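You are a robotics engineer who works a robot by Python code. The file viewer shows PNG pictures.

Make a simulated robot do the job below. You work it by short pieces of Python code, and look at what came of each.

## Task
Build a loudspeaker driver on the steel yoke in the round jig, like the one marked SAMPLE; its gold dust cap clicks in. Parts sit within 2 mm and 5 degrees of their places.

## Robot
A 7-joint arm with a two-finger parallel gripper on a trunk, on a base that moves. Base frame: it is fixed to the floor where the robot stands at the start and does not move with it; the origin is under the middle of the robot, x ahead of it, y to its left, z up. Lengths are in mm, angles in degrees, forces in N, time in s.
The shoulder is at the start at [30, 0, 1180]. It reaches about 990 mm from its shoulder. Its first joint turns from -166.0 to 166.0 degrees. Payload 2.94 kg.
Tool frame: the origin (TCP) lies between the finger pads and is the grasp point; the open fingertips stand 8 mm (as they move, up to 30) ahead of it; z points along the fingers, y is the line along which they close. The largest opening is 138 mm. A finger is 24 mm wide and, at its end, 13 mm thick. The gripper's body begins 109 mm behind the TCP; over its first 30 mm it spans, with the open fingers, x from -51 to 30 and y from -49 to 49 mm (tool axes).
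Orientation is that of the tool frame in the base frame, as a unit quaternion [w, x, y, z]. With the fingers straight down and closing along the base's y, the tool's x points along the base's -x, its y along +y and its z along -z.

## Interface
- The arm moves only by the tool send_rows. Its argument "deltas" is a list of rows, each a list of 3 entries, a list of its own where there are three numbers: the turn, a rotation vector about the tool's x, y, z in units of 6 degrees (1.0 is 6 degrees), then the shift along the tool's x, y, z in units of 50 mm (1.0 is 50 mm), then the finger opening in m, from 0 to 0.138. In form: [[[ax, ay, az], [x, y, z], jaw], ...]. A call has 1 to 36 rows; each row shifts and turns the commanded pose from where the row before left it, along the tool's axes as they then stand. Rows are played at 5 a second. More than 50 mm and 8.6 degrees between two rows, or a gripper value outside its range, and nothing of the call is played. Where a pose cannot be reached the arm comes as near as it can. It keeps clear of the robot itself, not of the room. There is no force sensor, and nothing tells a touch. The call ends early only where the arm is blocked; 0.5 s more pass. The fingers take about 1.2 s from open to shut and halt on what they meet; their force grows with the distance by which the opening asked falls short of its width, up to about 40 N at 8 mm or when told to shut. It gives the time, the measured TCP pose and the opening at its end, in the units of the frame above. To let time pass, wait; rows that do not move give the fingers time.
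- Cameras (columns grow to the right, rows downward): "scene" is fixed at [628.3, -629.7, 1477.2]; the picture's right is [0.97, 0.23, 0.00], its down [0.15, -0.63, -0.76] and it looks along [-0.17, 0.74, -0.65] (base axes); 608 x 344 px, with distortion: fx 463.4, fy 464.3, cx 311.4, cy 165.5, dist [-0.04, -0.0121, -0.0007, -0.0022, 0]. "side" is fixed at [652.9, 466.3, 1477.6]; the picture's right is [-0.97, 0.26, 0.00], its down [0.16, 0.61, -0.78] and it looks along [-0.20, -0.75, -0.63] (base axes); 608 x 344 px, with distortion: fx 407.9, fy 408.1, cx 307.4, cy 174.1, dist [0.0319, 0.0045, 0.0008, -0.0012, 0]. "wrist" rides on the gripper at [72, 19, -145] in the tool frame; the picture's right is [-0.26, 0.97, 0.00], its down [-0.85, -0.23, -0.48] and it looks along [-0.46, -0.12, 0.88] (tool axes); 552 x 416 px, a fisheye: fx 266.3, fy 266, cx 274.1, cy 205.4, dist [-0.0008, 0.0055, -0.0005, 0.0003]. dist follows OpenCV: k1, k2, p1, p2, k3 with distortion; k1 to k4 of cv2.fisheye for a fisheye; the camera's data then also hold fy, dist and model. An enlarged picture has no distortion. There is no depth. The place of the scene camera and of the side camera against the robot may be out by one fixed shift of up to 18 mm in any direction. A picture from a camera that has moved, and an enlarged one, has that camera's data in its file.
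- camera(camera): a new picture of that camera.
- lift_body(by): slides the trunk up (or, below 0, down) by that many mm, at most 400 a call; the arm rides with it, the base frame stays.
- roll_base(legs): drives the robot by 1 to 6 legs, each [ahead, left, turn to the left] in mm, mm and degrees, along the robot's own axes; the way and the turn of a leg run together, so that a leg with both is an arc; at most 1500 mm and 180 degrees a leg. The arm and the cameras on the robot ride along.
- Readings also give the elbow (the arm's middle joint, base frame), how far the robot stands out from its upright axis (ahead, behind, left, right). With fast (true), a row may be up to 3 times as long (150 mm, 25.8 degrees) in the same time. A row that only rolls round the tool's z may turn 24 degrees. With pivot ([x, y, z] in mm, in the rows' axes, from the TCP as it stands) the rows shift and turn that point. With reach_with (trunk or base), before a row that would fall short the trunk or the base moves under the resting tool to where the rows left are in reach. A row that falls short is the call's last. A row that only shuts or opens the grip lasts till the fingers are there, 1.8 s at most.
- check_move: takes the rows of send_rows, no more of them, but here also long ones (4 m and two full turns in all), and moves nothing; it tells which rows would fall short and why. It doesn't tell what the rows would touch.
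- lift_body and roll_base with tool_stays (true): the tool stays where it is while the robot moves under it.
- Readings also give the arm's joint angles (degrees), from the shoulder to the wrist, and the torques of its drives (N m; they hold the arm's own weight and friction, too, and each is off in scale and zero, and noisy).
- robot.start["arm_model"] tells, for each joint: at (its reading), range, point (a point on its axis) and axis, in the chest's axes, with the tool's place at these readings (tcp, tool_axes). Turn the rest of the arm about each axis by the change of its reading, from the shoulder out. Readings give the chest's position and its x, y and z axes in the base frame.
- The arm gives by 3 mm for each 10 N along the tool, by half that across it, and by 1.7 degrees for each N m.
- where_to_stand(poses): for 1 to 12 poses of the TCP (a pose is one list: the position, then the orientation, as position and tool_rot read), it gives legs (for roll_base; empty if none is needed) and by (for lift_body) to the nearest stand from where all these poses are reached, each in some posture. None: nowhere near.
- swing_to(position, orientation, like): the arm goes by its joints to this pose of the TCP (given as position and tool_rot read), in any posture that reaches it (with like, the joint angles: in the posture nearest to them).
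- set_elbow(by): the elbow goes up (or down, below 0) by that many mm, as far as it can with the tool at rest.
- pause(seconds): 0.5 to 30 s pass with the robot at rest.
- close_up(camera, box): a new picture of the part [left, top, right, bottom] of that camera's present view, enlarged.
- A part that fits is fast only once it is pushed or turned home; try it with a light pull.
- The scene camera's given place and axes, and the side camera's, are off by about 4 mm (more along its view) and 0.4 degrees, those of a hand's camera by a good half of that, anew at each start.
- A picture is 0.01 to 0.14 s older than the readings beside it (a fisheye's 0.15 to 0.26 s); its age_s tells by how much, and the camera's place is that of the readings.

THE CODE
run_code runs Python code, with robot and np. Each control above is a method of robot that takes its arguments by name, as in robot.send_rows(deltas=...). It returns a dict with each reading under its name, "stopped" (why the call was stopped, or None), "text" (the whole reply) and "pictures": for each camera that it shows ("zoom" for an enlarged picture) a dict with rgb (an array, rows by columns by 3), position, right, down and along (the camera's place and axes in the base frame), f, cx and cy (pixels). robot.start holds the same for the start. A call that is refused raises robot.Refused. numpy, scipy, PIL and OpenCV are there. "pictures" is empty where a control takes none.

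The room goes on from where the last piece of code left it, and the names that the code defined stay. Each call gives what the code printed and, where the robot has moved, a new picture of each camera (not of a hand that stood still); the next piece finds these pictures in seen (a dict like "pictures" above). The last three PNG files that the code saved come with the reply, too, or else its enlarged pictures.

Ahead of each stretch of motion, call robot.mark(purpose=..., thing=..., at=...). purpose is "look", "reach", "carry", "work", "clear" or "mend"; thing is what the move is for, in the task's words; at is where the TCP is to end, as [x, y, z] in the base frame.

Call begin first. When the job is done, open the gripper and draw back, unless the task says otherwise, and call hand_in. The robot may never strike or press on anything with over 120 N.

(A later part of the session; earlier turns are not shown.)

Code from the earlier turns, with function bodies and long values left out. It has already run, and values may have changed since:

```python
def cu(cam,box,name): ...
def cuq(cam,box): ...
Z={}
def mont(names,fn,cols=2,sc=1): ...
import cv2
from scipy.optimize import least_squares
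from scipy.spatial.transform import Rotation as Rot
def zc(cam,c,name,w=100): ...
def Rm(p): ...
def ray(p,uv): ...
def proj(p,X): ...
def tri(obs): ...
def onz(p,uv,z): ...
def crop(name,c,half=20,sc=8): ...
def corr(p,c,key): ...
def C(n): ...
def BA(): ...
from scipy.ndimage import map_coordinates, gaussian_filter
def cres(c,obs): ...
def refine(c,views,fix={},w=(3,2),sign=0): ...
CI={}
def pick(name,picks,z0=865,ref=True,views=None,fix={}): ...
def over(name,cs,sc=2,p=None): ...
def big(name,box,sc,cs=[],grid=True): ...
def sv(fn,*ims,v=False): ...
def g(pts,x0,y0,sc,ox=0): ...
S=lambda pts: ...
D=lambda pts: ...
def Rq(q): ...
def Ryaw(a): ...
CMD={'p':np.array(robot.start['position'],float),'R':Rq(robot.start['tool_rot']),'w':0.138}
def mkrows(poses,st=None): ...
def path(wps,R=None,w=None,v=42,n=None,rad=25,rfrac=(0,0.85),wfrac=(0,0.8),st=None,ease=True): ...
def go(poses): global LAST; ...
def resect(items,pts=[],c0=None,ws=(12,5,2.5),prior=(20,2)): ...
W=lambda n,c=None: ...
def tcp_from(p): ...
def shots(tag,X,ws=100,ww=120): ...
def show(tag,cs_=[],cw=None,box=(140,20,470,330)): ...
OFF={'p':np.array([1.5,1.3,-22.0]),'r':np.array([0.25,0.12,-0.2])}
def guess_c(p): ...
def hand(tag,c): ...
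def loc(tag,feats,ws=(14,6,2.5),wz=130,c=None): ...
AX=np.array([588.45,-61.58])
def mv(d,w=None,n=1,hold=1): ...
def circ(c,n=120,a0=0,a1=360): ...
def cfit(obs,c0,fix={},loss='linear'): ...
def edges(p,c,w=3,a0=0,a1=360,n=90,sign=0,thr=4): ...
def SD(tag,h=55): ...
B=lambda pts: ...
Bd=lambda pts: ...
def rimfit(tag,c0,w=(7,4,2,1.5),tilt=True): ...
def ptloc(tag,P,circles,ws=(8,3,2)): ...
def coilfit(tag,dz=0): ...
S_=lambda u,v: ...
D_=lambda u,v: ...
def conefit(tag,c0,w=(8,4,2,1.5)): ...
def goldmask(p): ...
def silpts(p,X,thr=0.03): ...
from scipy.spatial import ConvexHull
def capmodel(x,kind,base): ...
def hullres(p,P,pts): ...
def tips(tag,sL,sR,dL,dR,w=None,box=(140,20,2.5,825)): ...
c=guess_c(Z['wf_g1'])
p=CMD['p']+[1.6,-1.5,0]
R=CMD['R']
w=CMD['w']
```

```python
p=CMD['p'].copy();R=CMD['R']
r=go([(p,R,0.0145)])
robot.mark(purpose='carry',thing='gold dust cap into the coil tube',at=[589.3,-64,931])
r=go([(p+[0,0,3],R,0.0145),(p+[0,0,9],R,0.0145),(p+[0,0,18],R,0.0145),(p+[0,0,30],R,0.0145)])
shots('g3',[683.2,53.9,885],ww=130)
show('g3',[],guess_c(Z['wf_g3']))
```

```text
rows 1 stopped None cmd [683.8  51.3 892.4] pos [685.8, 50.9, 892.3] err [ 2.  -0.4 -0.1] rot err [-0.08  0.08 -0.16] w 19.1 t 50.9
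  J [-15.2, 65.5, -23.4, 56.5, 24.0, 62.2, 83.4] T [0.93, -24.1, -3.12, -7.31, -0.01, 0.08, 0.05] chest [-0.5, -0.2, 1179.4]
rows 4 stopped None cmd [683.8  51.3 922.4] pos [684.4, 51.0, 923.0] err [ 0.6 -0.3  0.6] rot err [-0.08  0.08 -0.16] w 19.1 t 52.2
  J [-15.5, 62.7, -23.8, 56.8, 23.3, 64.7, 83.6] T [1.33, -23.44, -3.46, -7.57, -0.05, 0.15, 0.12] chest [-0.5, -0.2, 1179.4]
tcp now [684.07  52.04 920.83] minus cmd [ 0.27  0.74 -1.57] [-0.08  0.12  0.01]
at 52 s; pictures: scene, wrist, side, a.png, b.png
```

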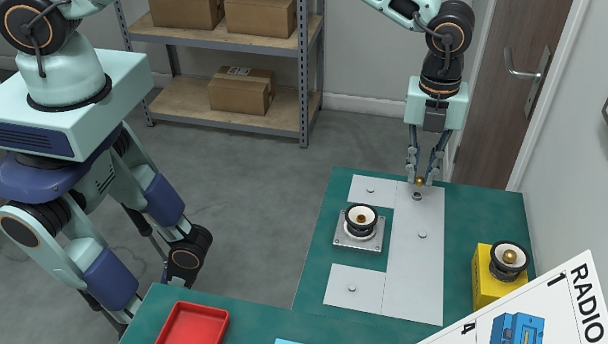

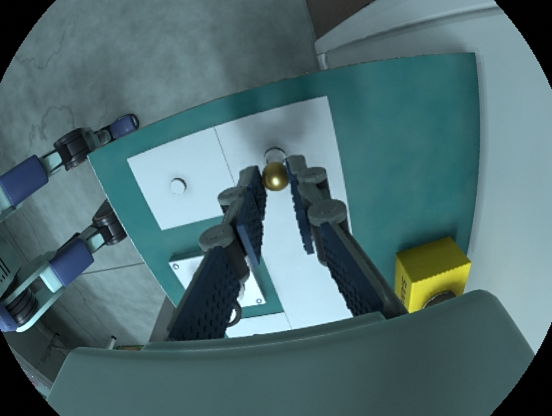

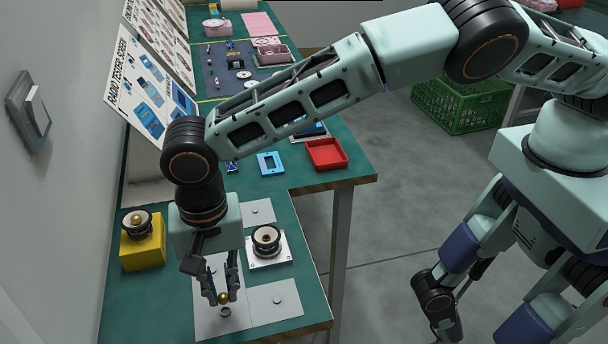

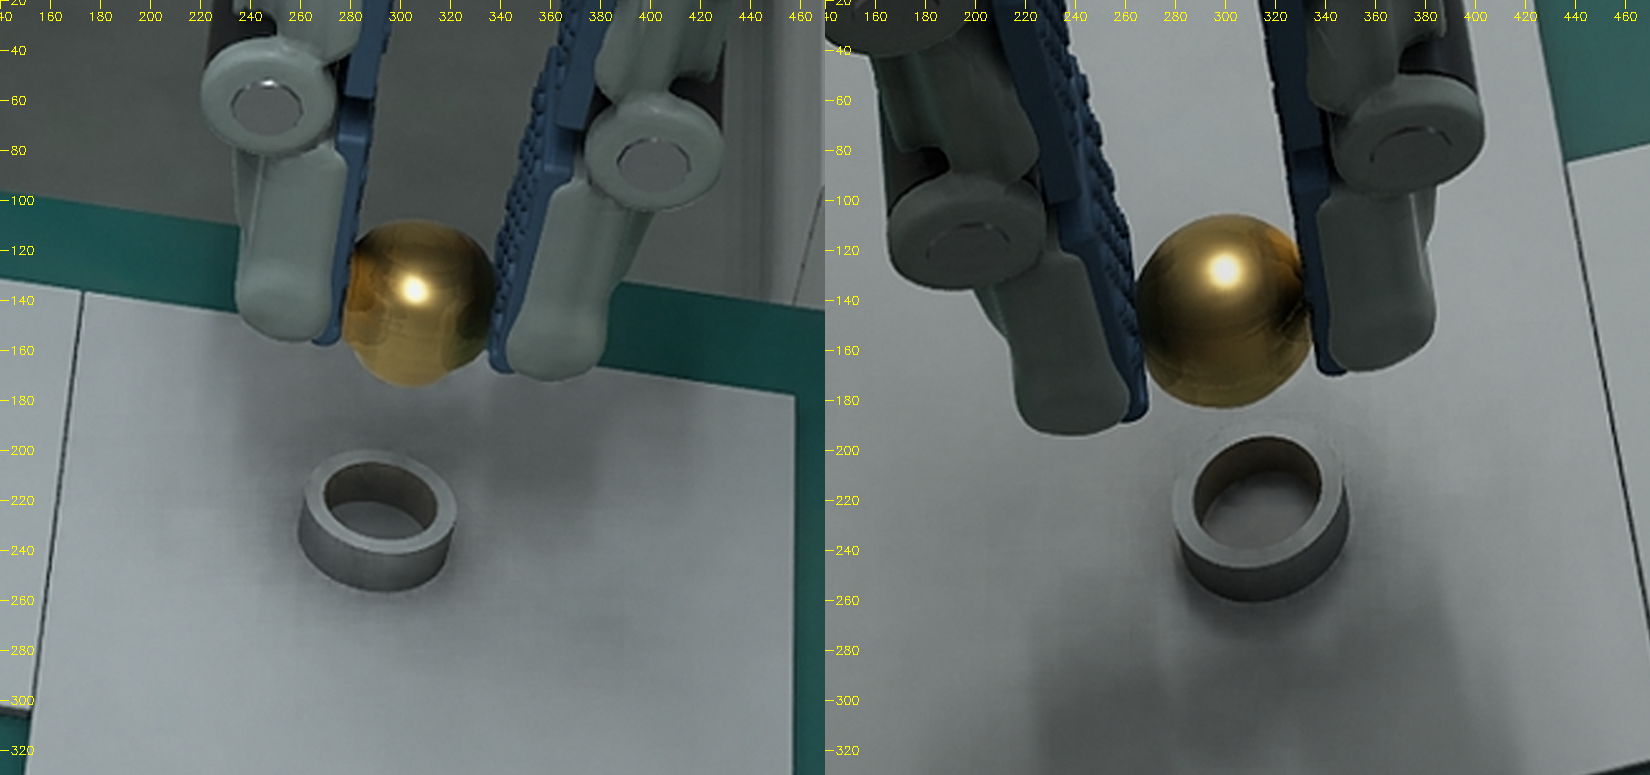

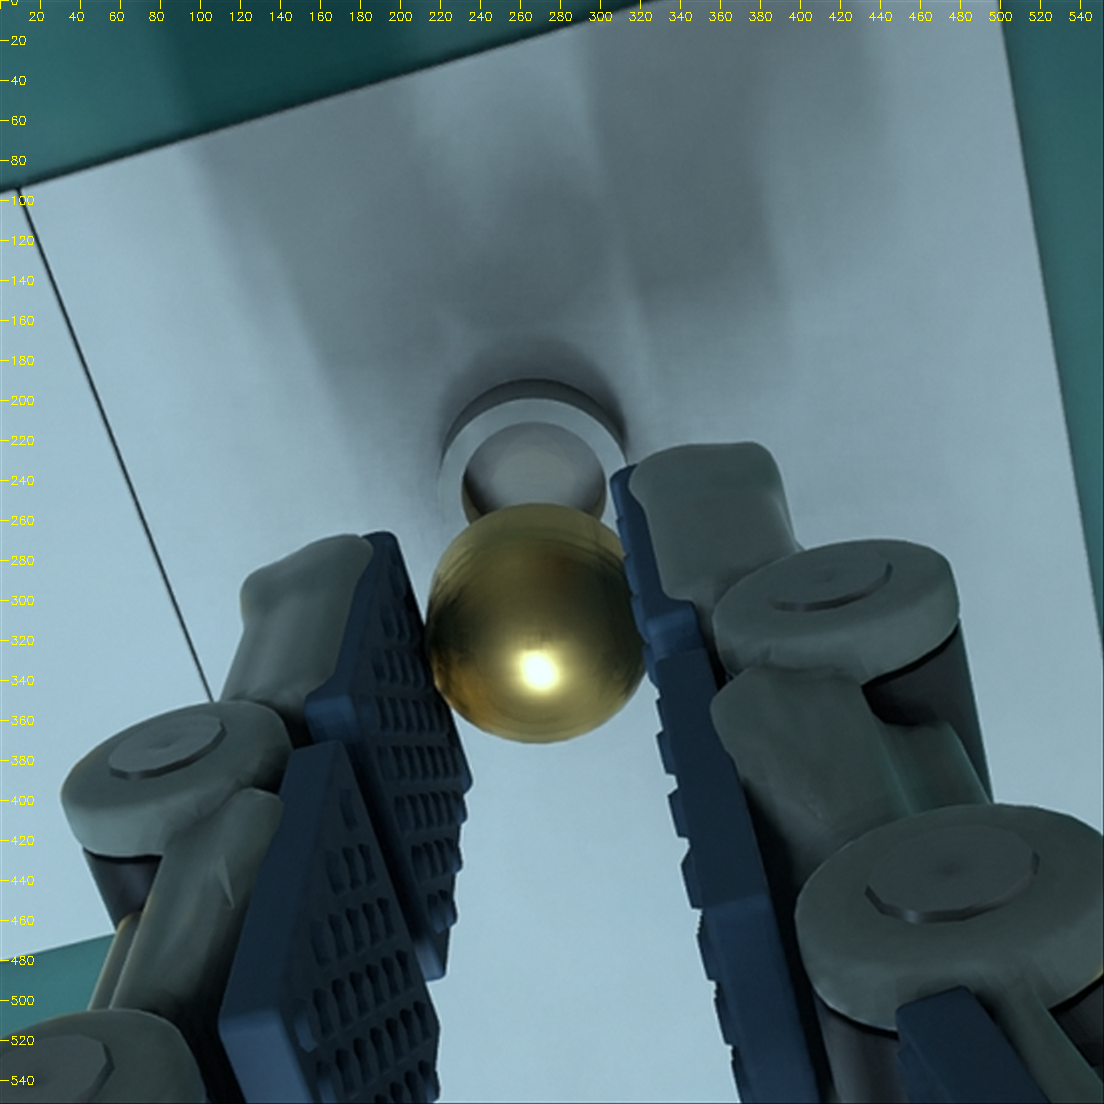

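```python
def cappts(x,plug=None):
    P=[circ([0,0,0,9.5],72)]+[circ([0,0,7+6.06*np.sin(t),9.5*np.cos(t)],72) for t in np.linspace(0,np.pi/2,14)]
    P=np.vstack(P); Rr=Rot.from_rotvec([x[3],x[4],0],degrees=True)
    return Rr.apply(P)+x[:3]
def goldedge(p,x,w=5,angs=None):
    """edge points of the gold outline, looked for across the model's outline"""
    Q=proj(p,cappts(x)); H=Q[ConvexHull(Q).vertices]; H=np.vstack([H,H[:1]])
    s=np.r_[0,np.cumsum(np.linalg.norm(np.diff(H,axis=0),axis=1))]; t=np.linspace(0,s[-1],90,endpoint=False)
    P=np.c_[np.interp(t,s,H[:,0]),np.interp(t,s,H[:,1])]; T=np.roll(P,-2,0)-np.roll(P,2,0); N=np.c_[T[:,1],-T[:,0]]; N/=np.linalg.norm(N,axis=1)[:,None]
    N*=np.sign(((P-P.mean(0))*N).sum(1))[:,None]
    im=gaussian_filter(p['rgb'].astype(float),(0.7,0.7,0)); out=[]; ss=np.arange(-w,w+.1,0.25)
    for q,n in zip(P,N):
        a=np.degrees(np.arctan2(-n[1],n[0]))%360
        if angs and not any(lo<=a<=hi for lo,hi in angs): continue
        xy=q+ss[:,None]*n; v=np.stack([map_coordinates(im[...,k],[xy[:,1],xy[:,0]],order=1) for k in range(3)],1)
        m=np.linalg.norm(v[4:]-v[:-4],axis=1); j=m.argmax()
        if 0<j<len(m)-1 and m[j]>6:
            ww=np.clip(m[max(j-4,0):j+5]-0.7*m[j],0,None); jj=(np.arange(max(j-4,0),min(j+5,len(m)))*ww).sum()/ww.sum(); out.append(q+(ss[2]+jj*.25)*n)
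    return np.array(out)
def capfit(names,x0,angs,ws=(7,4,2.5),tilt=False):
    x=np.r_[x0[:3],0,0].astype(float); nf=5 if tilt else 3
    for w in ws:
        obs=[(C(n) if isinstance(n,str) else n,None) for n in names]; obs=[(p,goldedge(p,x,w,a)) for (p,_),a in zip(obs,angs)]; b=x.copy()
        def f(d):
            y=b.copy(); y[:nf]+=d; return np.concatenate([hullres(p,cappts(y),q) for p,q in obs])
        s=least_squares(f,np.zeros(nf),loss='cauchy',f_scale=0.5,jac='3-point'); x[:nf]+=s.x
    return x,np.median(np.abs(s.fun))
def capdraw(name,box,sc,x,cs=[]):
    im=big(name,box,sc,cs); p=C(name) if isinstance(name,str) else name; Q=proj(p,cappts(x))
    for q in Q[ConvexHull(Q).vertices][::2]: cv2.circle(im,(int((q[0]-box[0])*sc*16),int((q[1]-box[1])*sc*16)),20,(0,255,0),-1,cv2.LINE_AA,4)
    return im
print('on stand',capfit(['s_g1','d_g1'],[683.15,53.9,863.7],[None,None]))
xg,e=capfit(['s_g3','d_g3'],[683.0,53.9,894],[[(35,135),(215,240),(300,325)],[(35,135),(215,325)]]); print(xg,e,'minus cmd',xg[:3]-CMD['p'])
tp=tips('g3',(337,343),(491,371),(1148,419),(1318,372)); print('tips above band bottom',tp[2]-xg[2])
cs_=[[xg[0],xg[1],xg[2]-d,r_] for d,r_ in((4,6.5),(6,5.3))]
sv('a.png',capdraw('s_g3',(250,90,360,200),7,xg,cs_),capdraw('d_g3',(250,90,360,200),7,xg,cs_))
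```

```text
on stand (array([683.22,  53.86, 863.78,   0.  ,   0.  ]), np.float64(0.16465681655085973))
[682.5   53.88 894.43   0.     0.  ] 0.3753605382045446 minus cmd [ -1.3    2.58 -27.97]
tips [682.58  53.74 899.82   9.29] res [ 0.3  1.  -0.2 -1.  -0.6 -1.6  0.7  1.6] minus cmd [ -1.22   2.44 -22.58]
tips above band bottom 5.388830981604315
at 52 s; pictures: a.png
```

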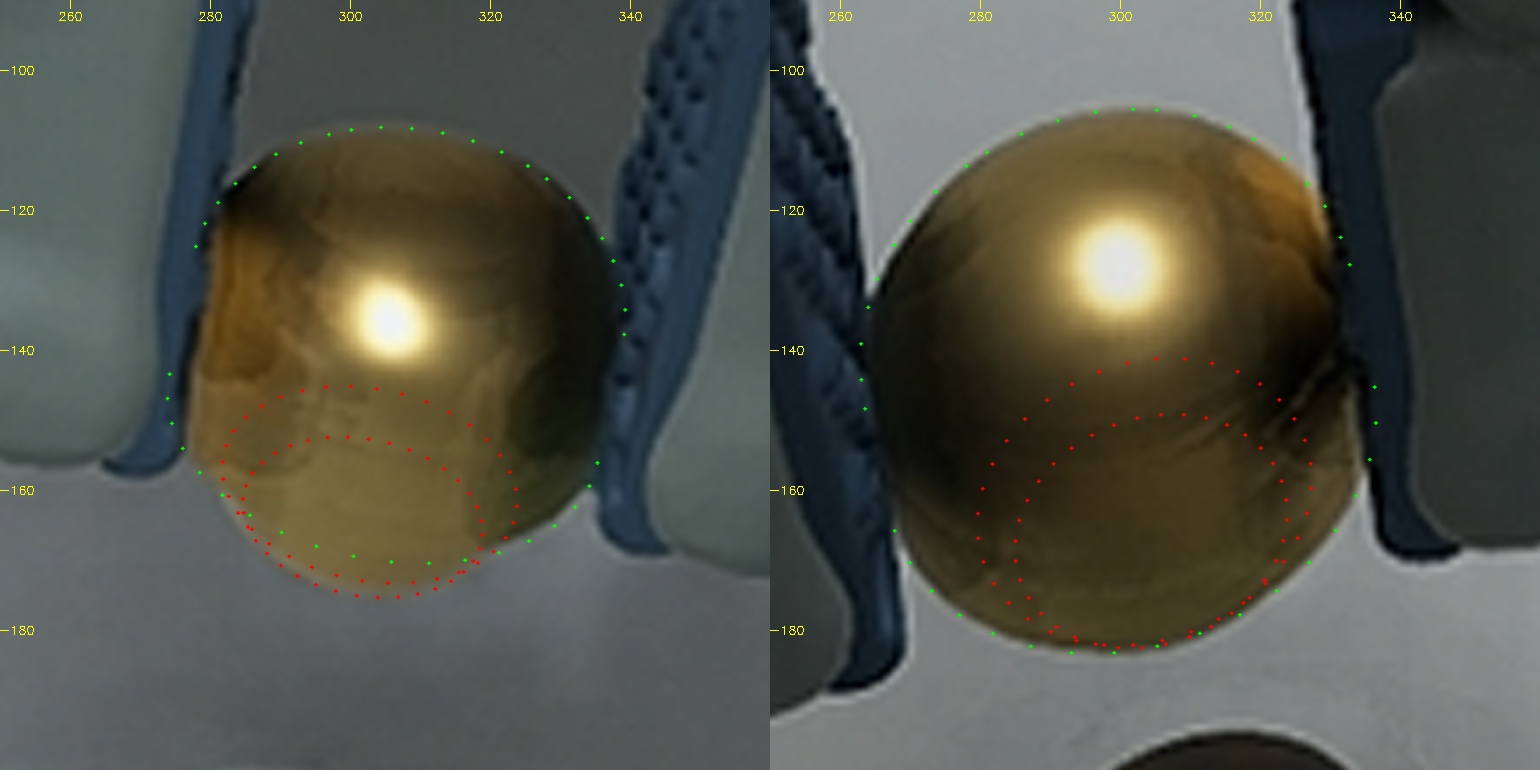

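```python
ps=path([[683.8,51.3,952],[590.2,-63.8,956],[590.2,-63.8,935.3]],v=20,rad=24)
r=go(ps+[ps[-1]]*2)
OFF['p']=np.array([-1.5,2,-23]); OFF['r']=np.array([0,0.1,-0.1])
ANG=[[(30,140),(215,235),(305,325)],[(30,140),(215,235),(305,325)]]
def capcheck(tag,x0,ws=(8,4,2.5)):
    shots(tag,[*AX,905],ww=100)
    x,e=capfit(['s_'+tag,'d_'+tag],x0,ANG,ws); print('cap',x,round(e,2),'off tube',x[:3]-CI['F'][:3],'minus cmd',x[:3]-CMD['p'])
    kw,e=refine(np.r_[CI['Kw'],0,0],[('s_'+tag,215,325),('s_'+tag,65,115),('d_'+tag,35,145),('d_'+tag,245,295)],fix={3:22.46},w=(3,1.5),sign=-1); print('cone',kw,round(e,2))
    sv('a.png',capdraw('s_'+tag,(200,60,410,280),3.8,x,[kw,'F']),capdraw('d_'+tag,(200,60,410,280),3.8,x,[kw,'F']))
    sv('b.png',big(Z['w_'+tag],(0,0,552,552),1.6))
    return x
xg=capcheck('g4',CMD['p']+[-1.5,2,-28.5])
```

```text
rows 15 stopped None cmd [590.2 -63.8 935.3] pos [592.5, -62.4, 936.8] err [2.3 1.4 1.5] rot err [-0.08  0.08 -0.16] w 19.1 t 55.4
  J [-10.5, 47.6, -25.5, 85.9, 23.7, 52.0, 67.6] T [0.91, -20.86, -3.74, -6.85, -0.07, 0.15, 0.09] chest [-0.5, -0.2, 1179.4]
tcp now [591.7  -61.48 935.19] minus cmd [ 1.5   2.32 -0.11] [-0.03  0.15  0.09]
cap [589.77 -61.77 909.35   0.     0.  ] 0.25 off tube [ 1.09  0.11 11.34] minus cmd [ -0.43   2.03 -25.95]
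cone [588.74 -62.15 904.06  22.46   0.24  -0.39] 0.11
at 55 s; pictures: scene, wrist, side, a.png, b.png
```

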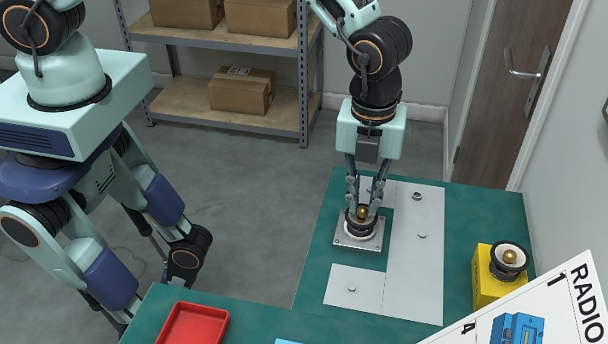

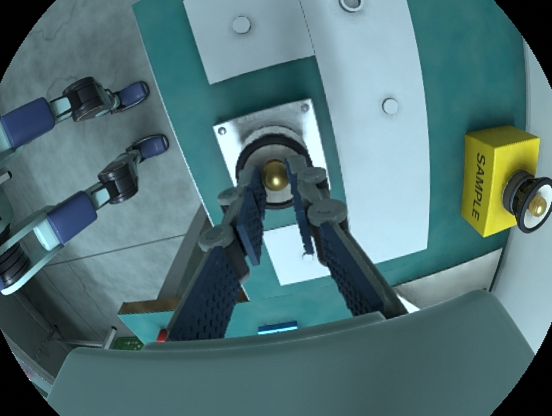

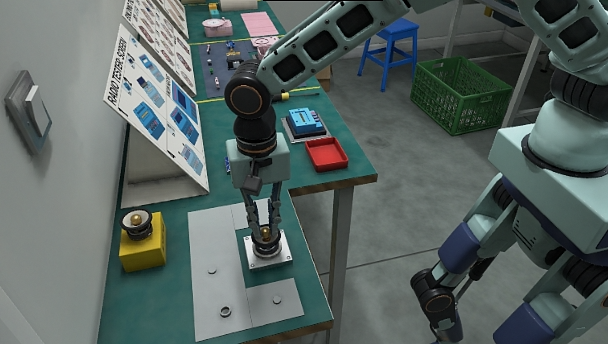

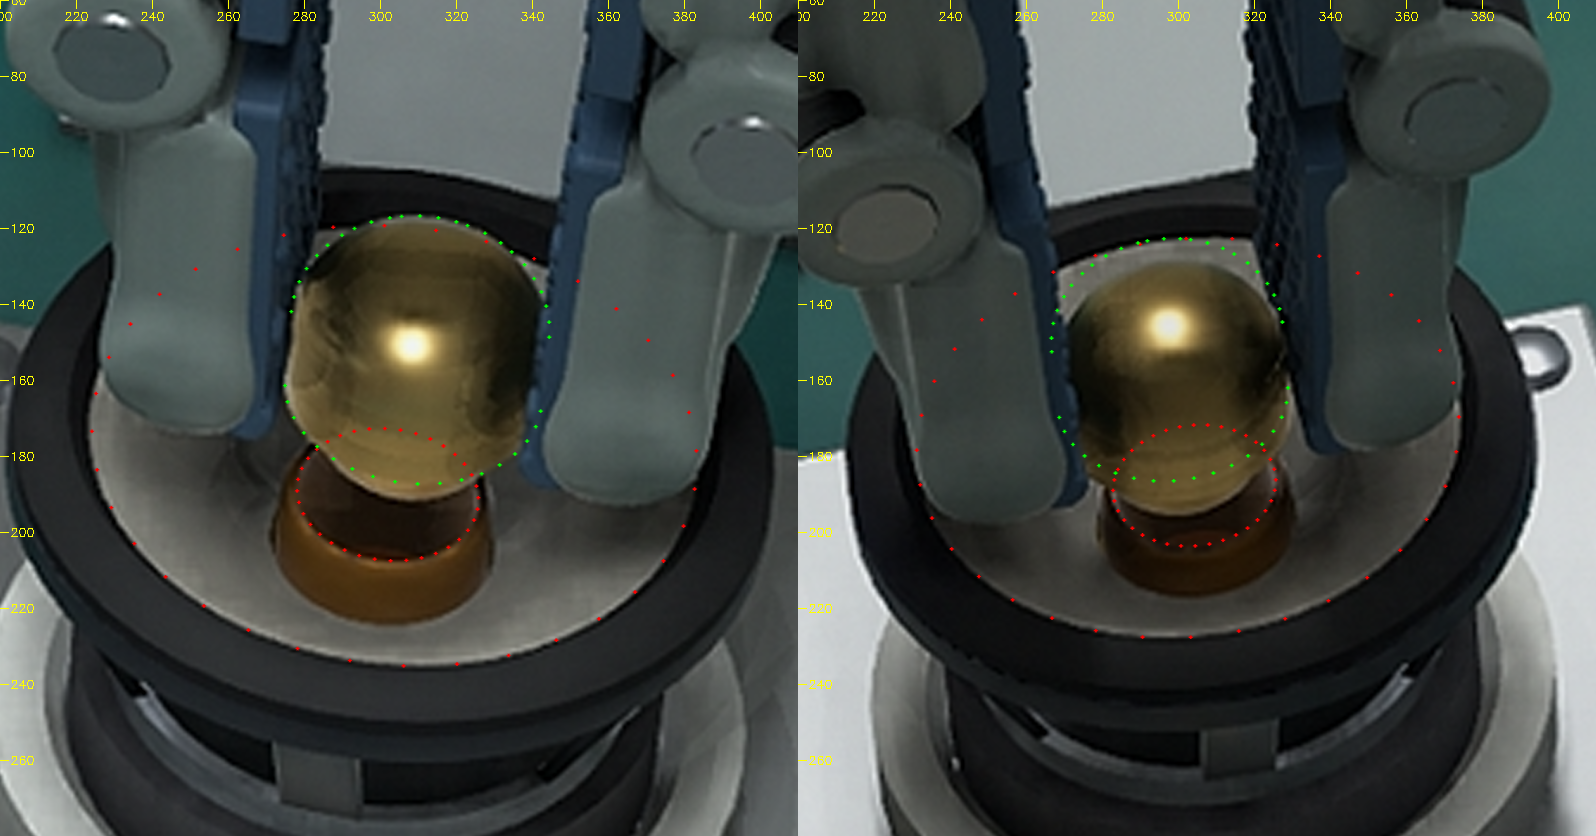

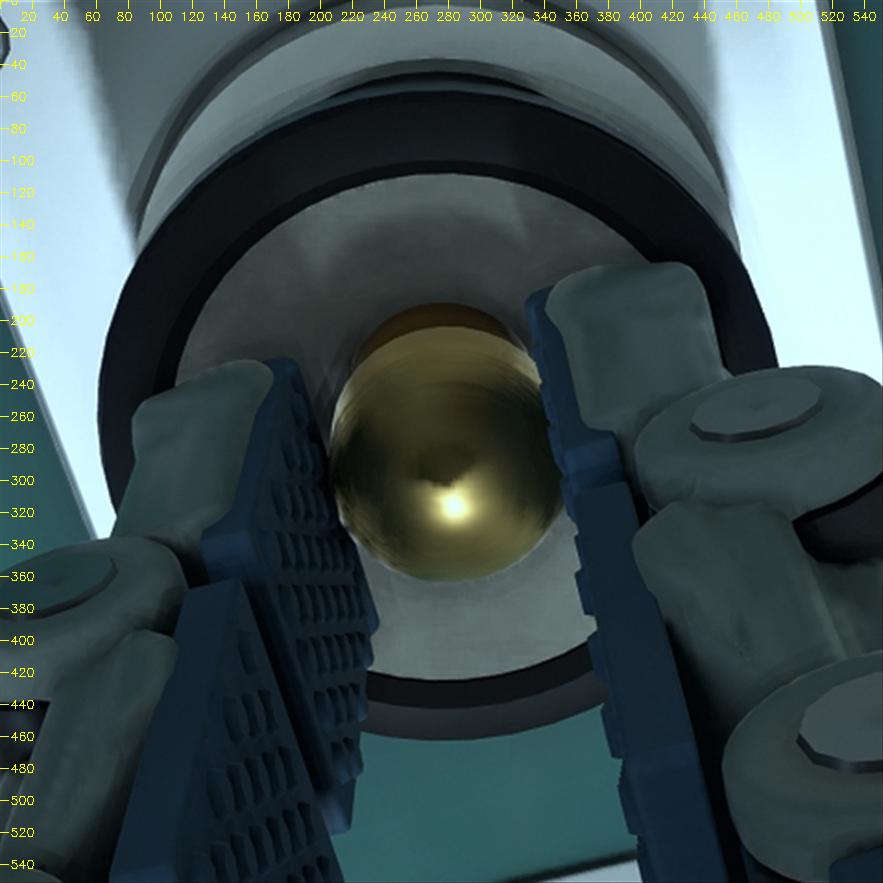

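```python
def capcheck(tag,x0,ws=(4,3,2),new=True):
    if new: shots(tag,[*AX,905],ww=100)
    best=None
    for d in([0,0,0],[0,1,-1],[0,-1,-1],[0,1,1],[0,-1,1],[0,0,-1.5],[0,0,1.5]):
        try: x,e=capfit(['s_'+tag,'d_'+tag],np.array(x0[:3])+d,ANG,ws)
        except Exception as ex: continue
        sc=0
        for n in('s_'+tag,'d_'+tag):
            q=goldedge(C(n),x,3,ANG[0]); sc+=(np.abs(hullres(C(n),cappts(x),q))<0.7).sum() if len(q) else 0
        if best is None or sc>best[0]: best=(sc,x,e)
    sc,x,e=best; print('cap',x,round(e,2),sc,'off tube',x[:3]-CI['F'][:3],'minus cmd',x[:3]-CMD['p'])
    kw,e=refine(np.r_[CI['Kw'],0,0],[('s_'+tag,215,325),('s_'+tag,65,115),('d_'+tag,35,145),('d_'+tag,245,295)],fix={3:22.46},w=(3,1.5),sign=-1); print('cone',kw,round(e,2))
    sv('a.png',capdraw('s_'+tag,(200,60,410,280),3.8,x,[kw,'F']),capdraw('d_'+tag,(200,60,410,280),3.8,x,[kw,'F']))
    sv('b.png',big(Z['w_'+tag],(0,0,552,552),1.6))
    return x
xg=capcheck('g4',xg[:3]+[-0.2,1.3,-1.3],new=False)
tp=tips('g4',(270,437),(524,486),(1087,503),(1310,452),box=(200,60,3.8,798))
```

```text
cap [589.63 -60.41 907.98   0.     0.  ] 0.17 51 off tube [0.96 1.48 9.96] minus cmd [ -0.57   3.39 -27.32]
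cone [588.74 -62.15 904.06  22.46   0.24  -0.39] 0.11
tips [589.81 -60.8  913.05   9.35] res [-0.2  0.9 -0.3 -1.  -0.7 -0.8  0.2  0.9] minus cmd [ -0.39   3.   -22.25]
at 55 s; pictures: a.png, b.png
```

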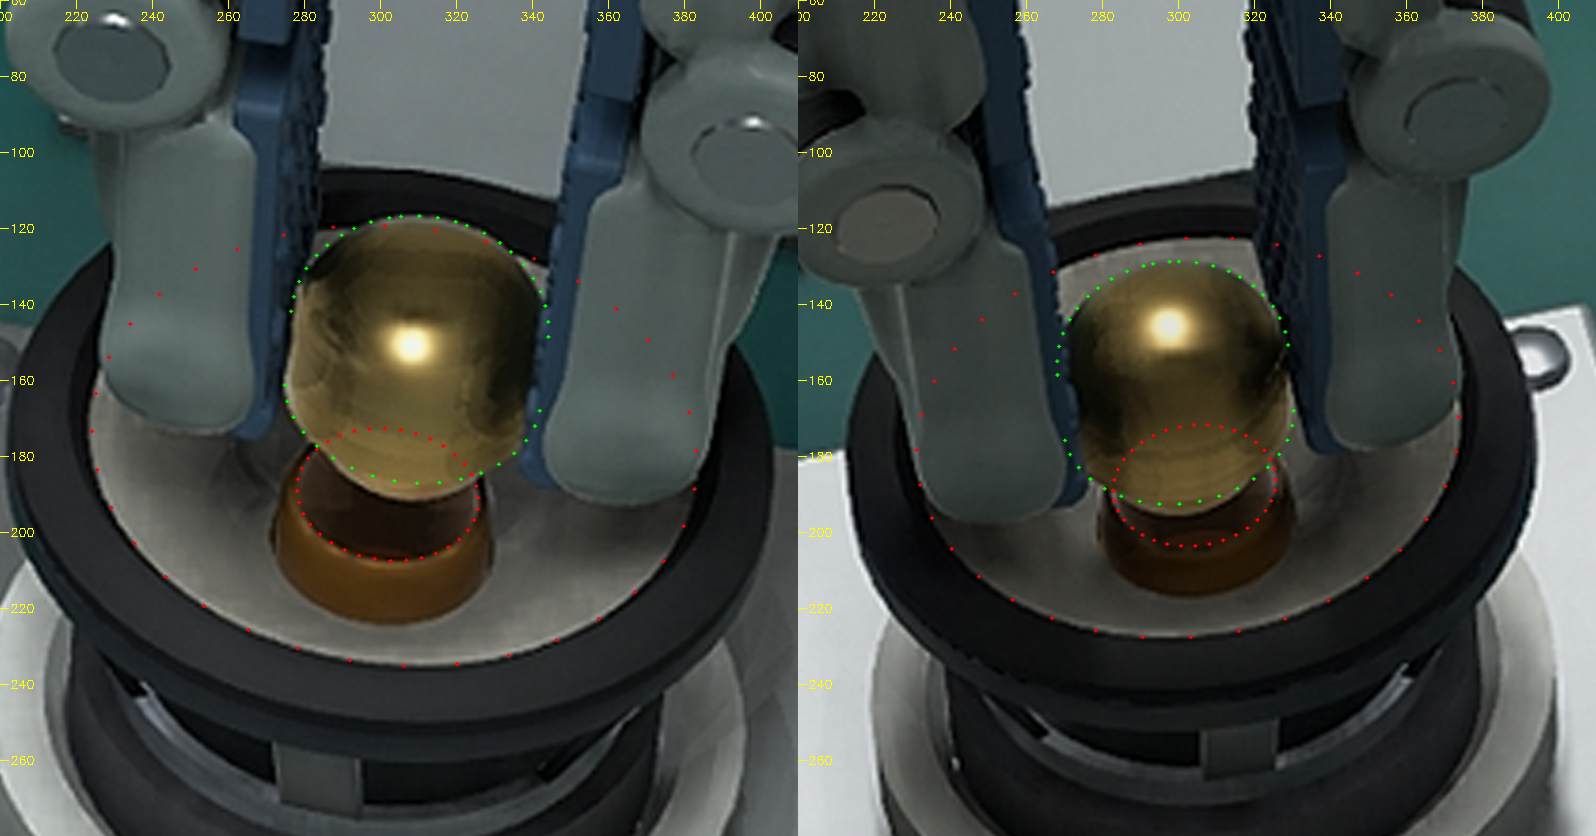

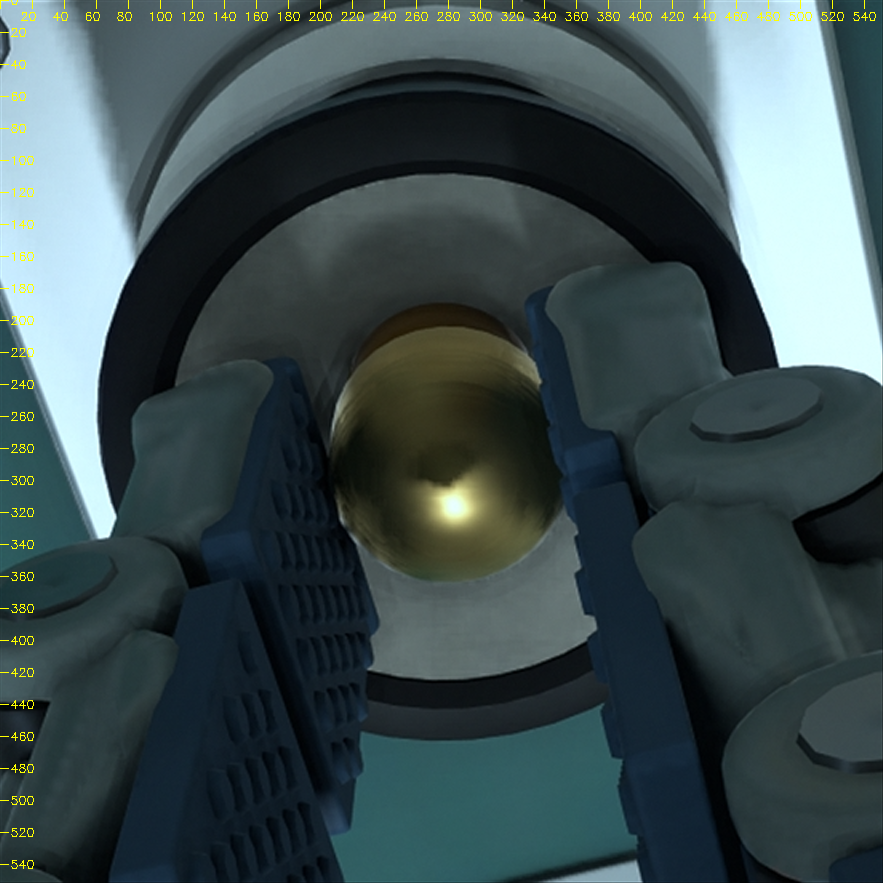

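```python
r=mv([-0.9,-1.1,-3.1],hold=2)
xg=capcheck('g5',xg[:3]+[-0.9,-1.2,-3.1])
```

```text
rows 3 stopped None cmd [589.3 -64.9 932.2] pos [591.1, -65.1, 932.3] err [ 1.8 -0.2  0.1] rot err [-0.08  0.08 -0.16] w 19.1 t 56.3
  J [-10.3, 47.7, -25.3, 86.2, 23.8, 51.5, 67.4] T [0.41, -19.87, -3.74, -6.85, -0.1, 0.15, 0.16] chest [-0.5, -0.2, 1179.4]
tcp now [590.68 -63.33 929.94] minus cmd [ 1.38  1.57 -2.26] [0.02 0.16 0.02]
cap [588.23 -62.16 904.61   0.     0.  ] 0.21 60 off tube [-0.45 -0.28  6.59] minus cmd [ -1.07   2.74 -27.59]
cone [588.76 -62.22 903.98  22.46  -0.02  -0.46] 0.25
at 56 s; pictures: scene, wrist, side, a.png, b.png
```

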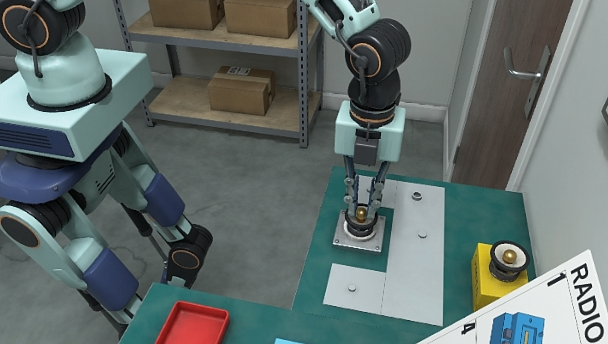

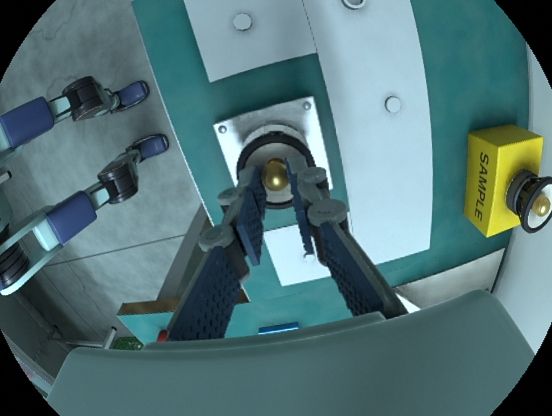

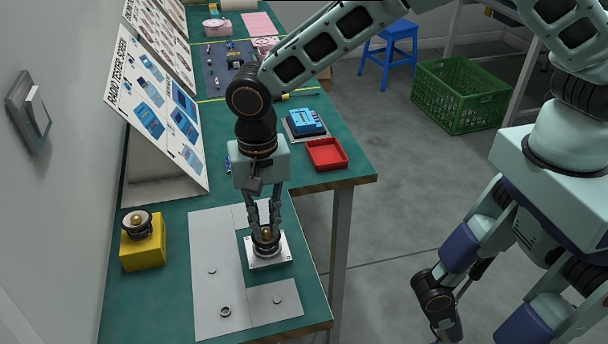

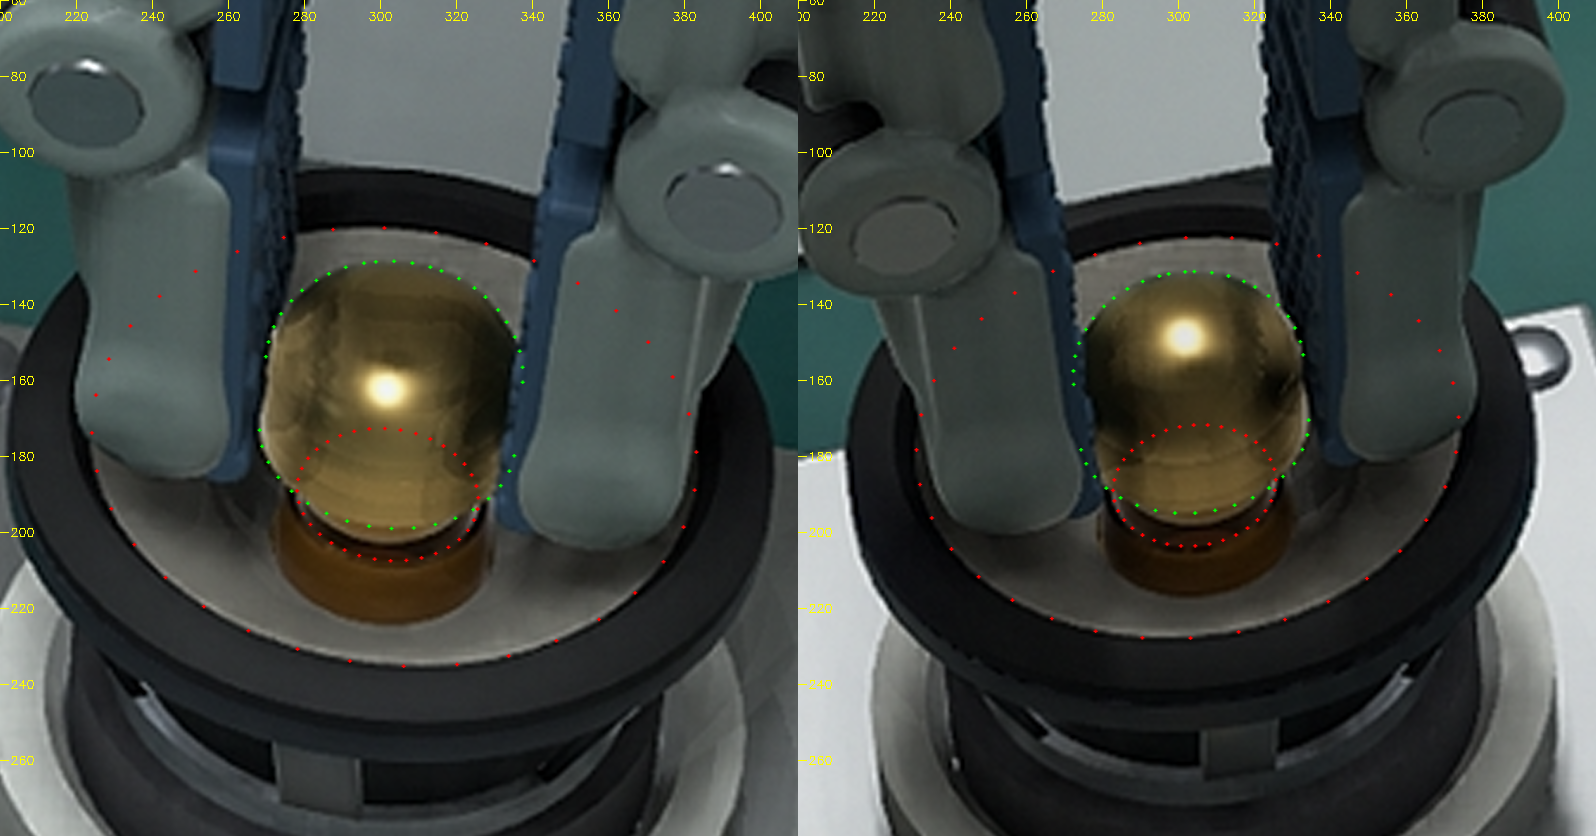

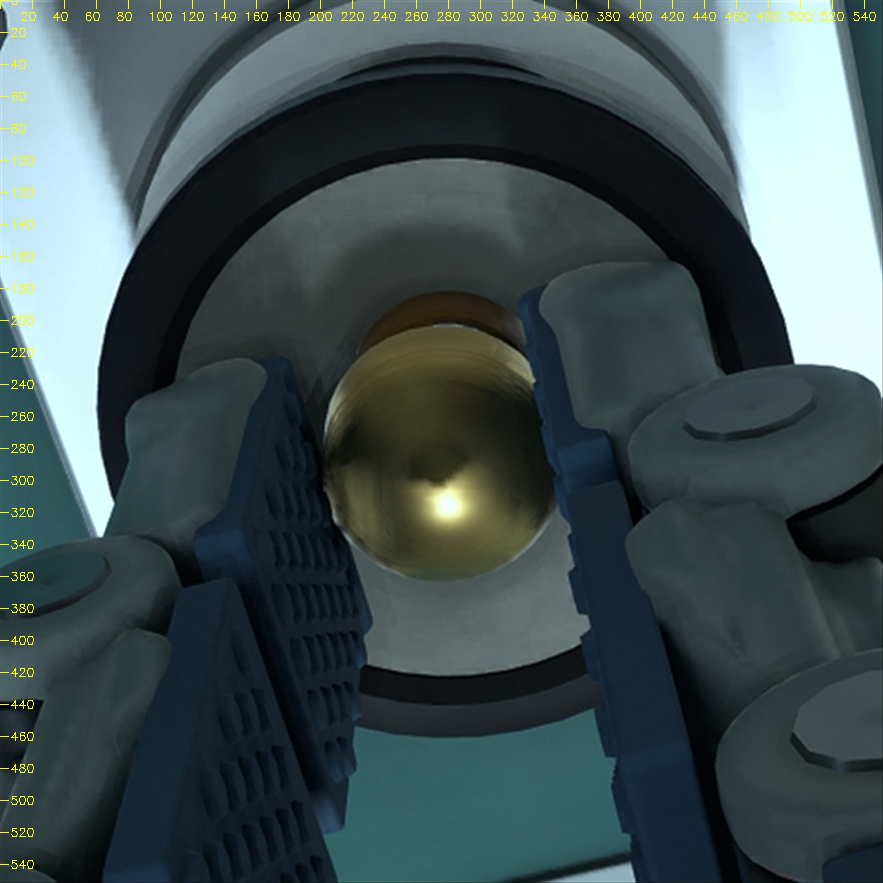

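```python
r=mv([0.3,0.3,-3.1],n=2,hold=1)
xg=capcheck('g6',xg[:3]+[0.4,0.3,-3.1])
```

```text
rows 3 stopped None cmd [589.6 -64.6 929.1] pos [590.2, -63.6, 929.5] err [0.6 1.  0.4] rot err [-0.08  0.08 -0.16] w 19.1 t 57.1
  J [-10.2, 48.2, -25.2, 86.0, 23.9, 51.3, 67.4] T [0.29, -20.76, -3.47, -6.52, -0.06, 0.03, 0.08] chest [-0.6, -0.2, 1179.4]
tcp now [591.78 -62.19 927.81] minus cmd [ 2.18  2.41 -1.29] [0.04 0.16 0.11]
cap [589.18 -61.74 900.81   0.     0.  ] 0.2 59 off tube [0.5  0.14 2.8 ] minus cmd [ -0.42   2.86 -28.29]
cone [588.73 -62.16 903.96  22.46  -0.03  -0.26] 0.26
at 57 s; pictures: scene, wrist, side, a.png, b.png
```

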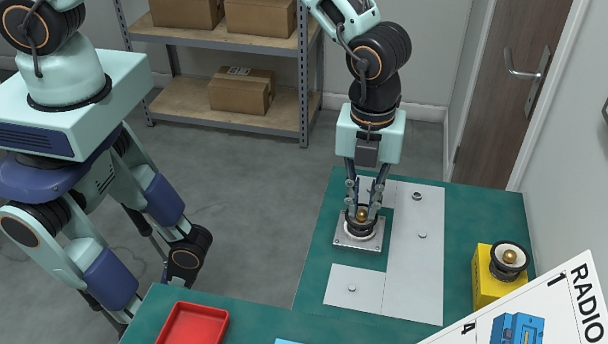

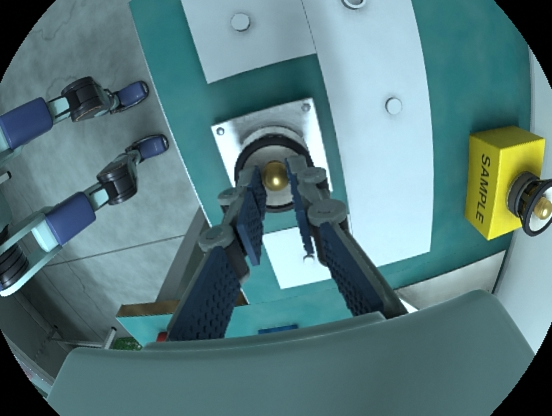

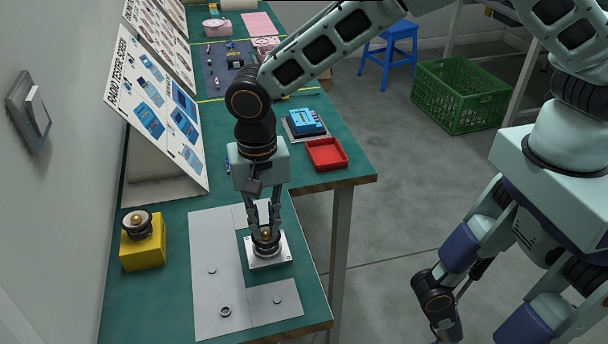

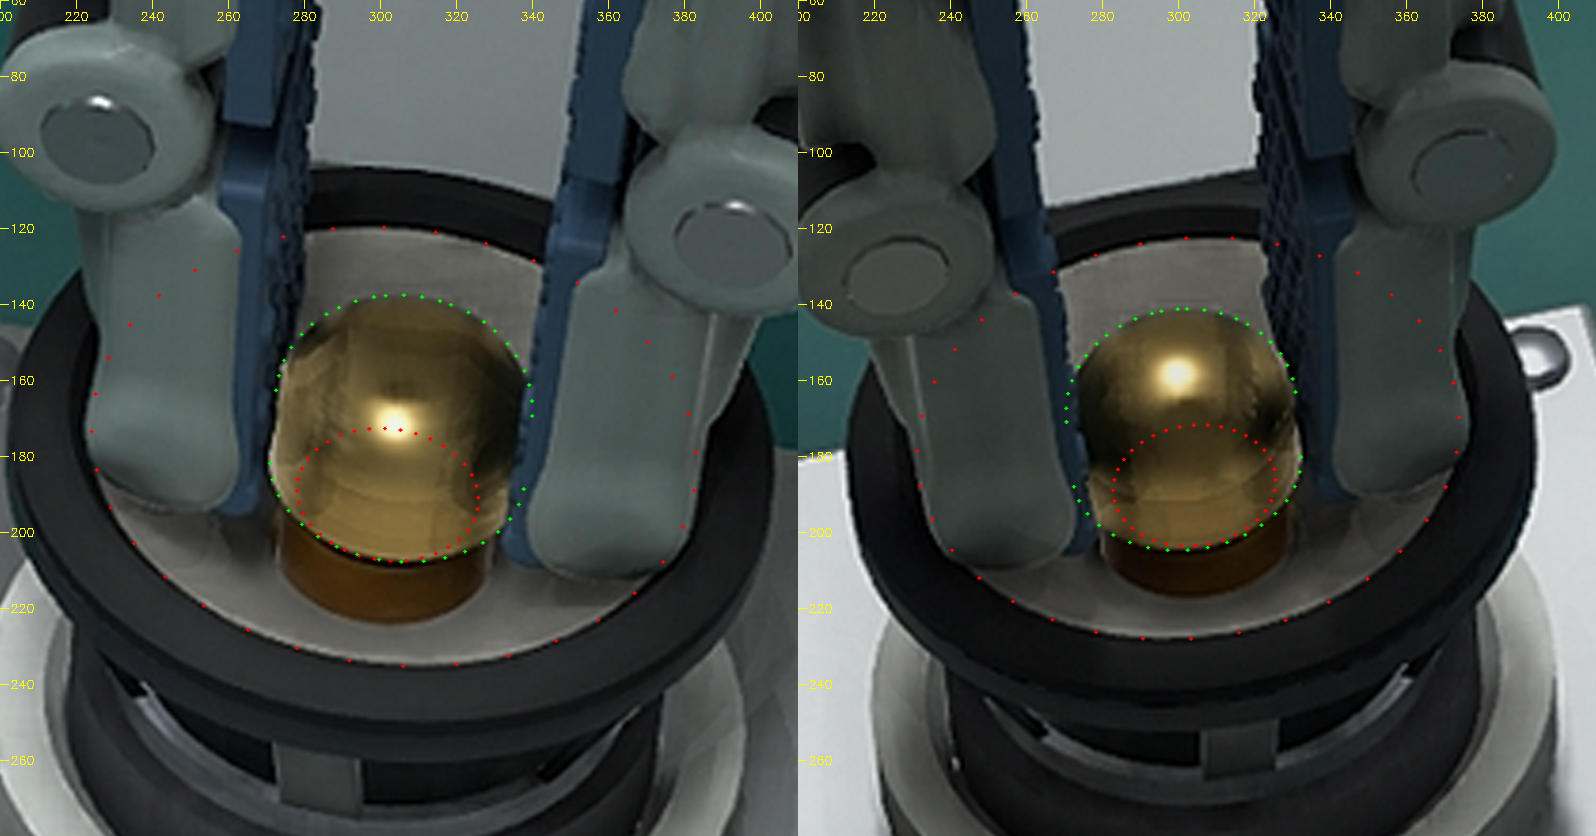

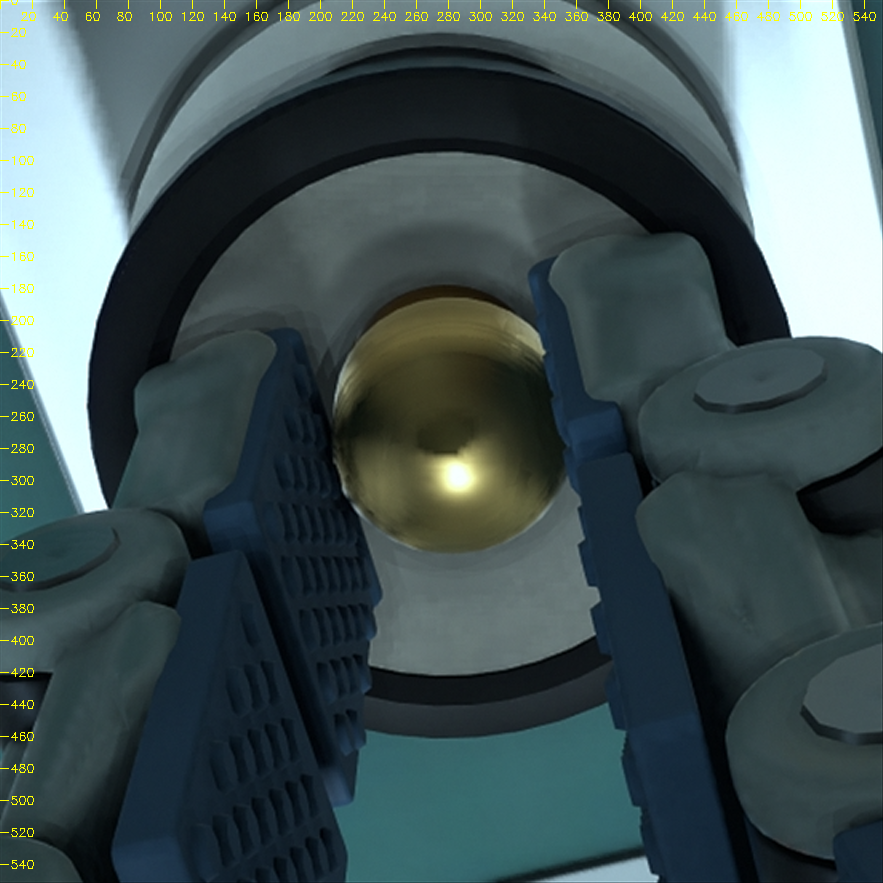

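```python
p=CMD['p'].copy();R=CMD['R']
robot.mark(purpose='work',thing='press the gold dust cap home',at=[589.3,-64.7,927])
r=go([(p,R,0.022),(p+[-0.2,0,5],R,0.022),(p+[-0.3,-0.1,11],R,0.022),(p+[-0.3,-0.1,11],R,0.0)])
ANG=[[(30,140),(200,340)],[(30,140),(200,340)]]
xg=capcheck('g7',[588.8,-61.8,899])
```

```text
rows 4 stopped None cmd [589.3 -64.7 940.1] pos [590.2, -64.2, 939.9] err [ 0.9  0.5 -0.2] rot err [-0.08  0.08 -0.16] w 0.0 t 58.8
  J [-10.4, 47.0, -25.6, 86.2, 23.4, 52.3, 67.5] T [0.67, -20.36, -3.3, -6.72, -0.06, 0.09, 0.07] chest [-0.5, -0.2, 1179.4]
tcp now [591.06 -63.45 938.61] minus cmd [ 1.76  1.25 -1.49] [0.02 0.1  0.14]
cap [589.09 -61.78 899.25   0.     0.  ] 0.12 61 off tube [0.42 0.1  1.24] minus cmd [ -0.21   2.92 -40.85]
cone [588.89 -62.18 904.11  22.46  -0.04   0.14] 0.09
at 59 s; pictures: scene, wrist, side, a.png, b.png
```

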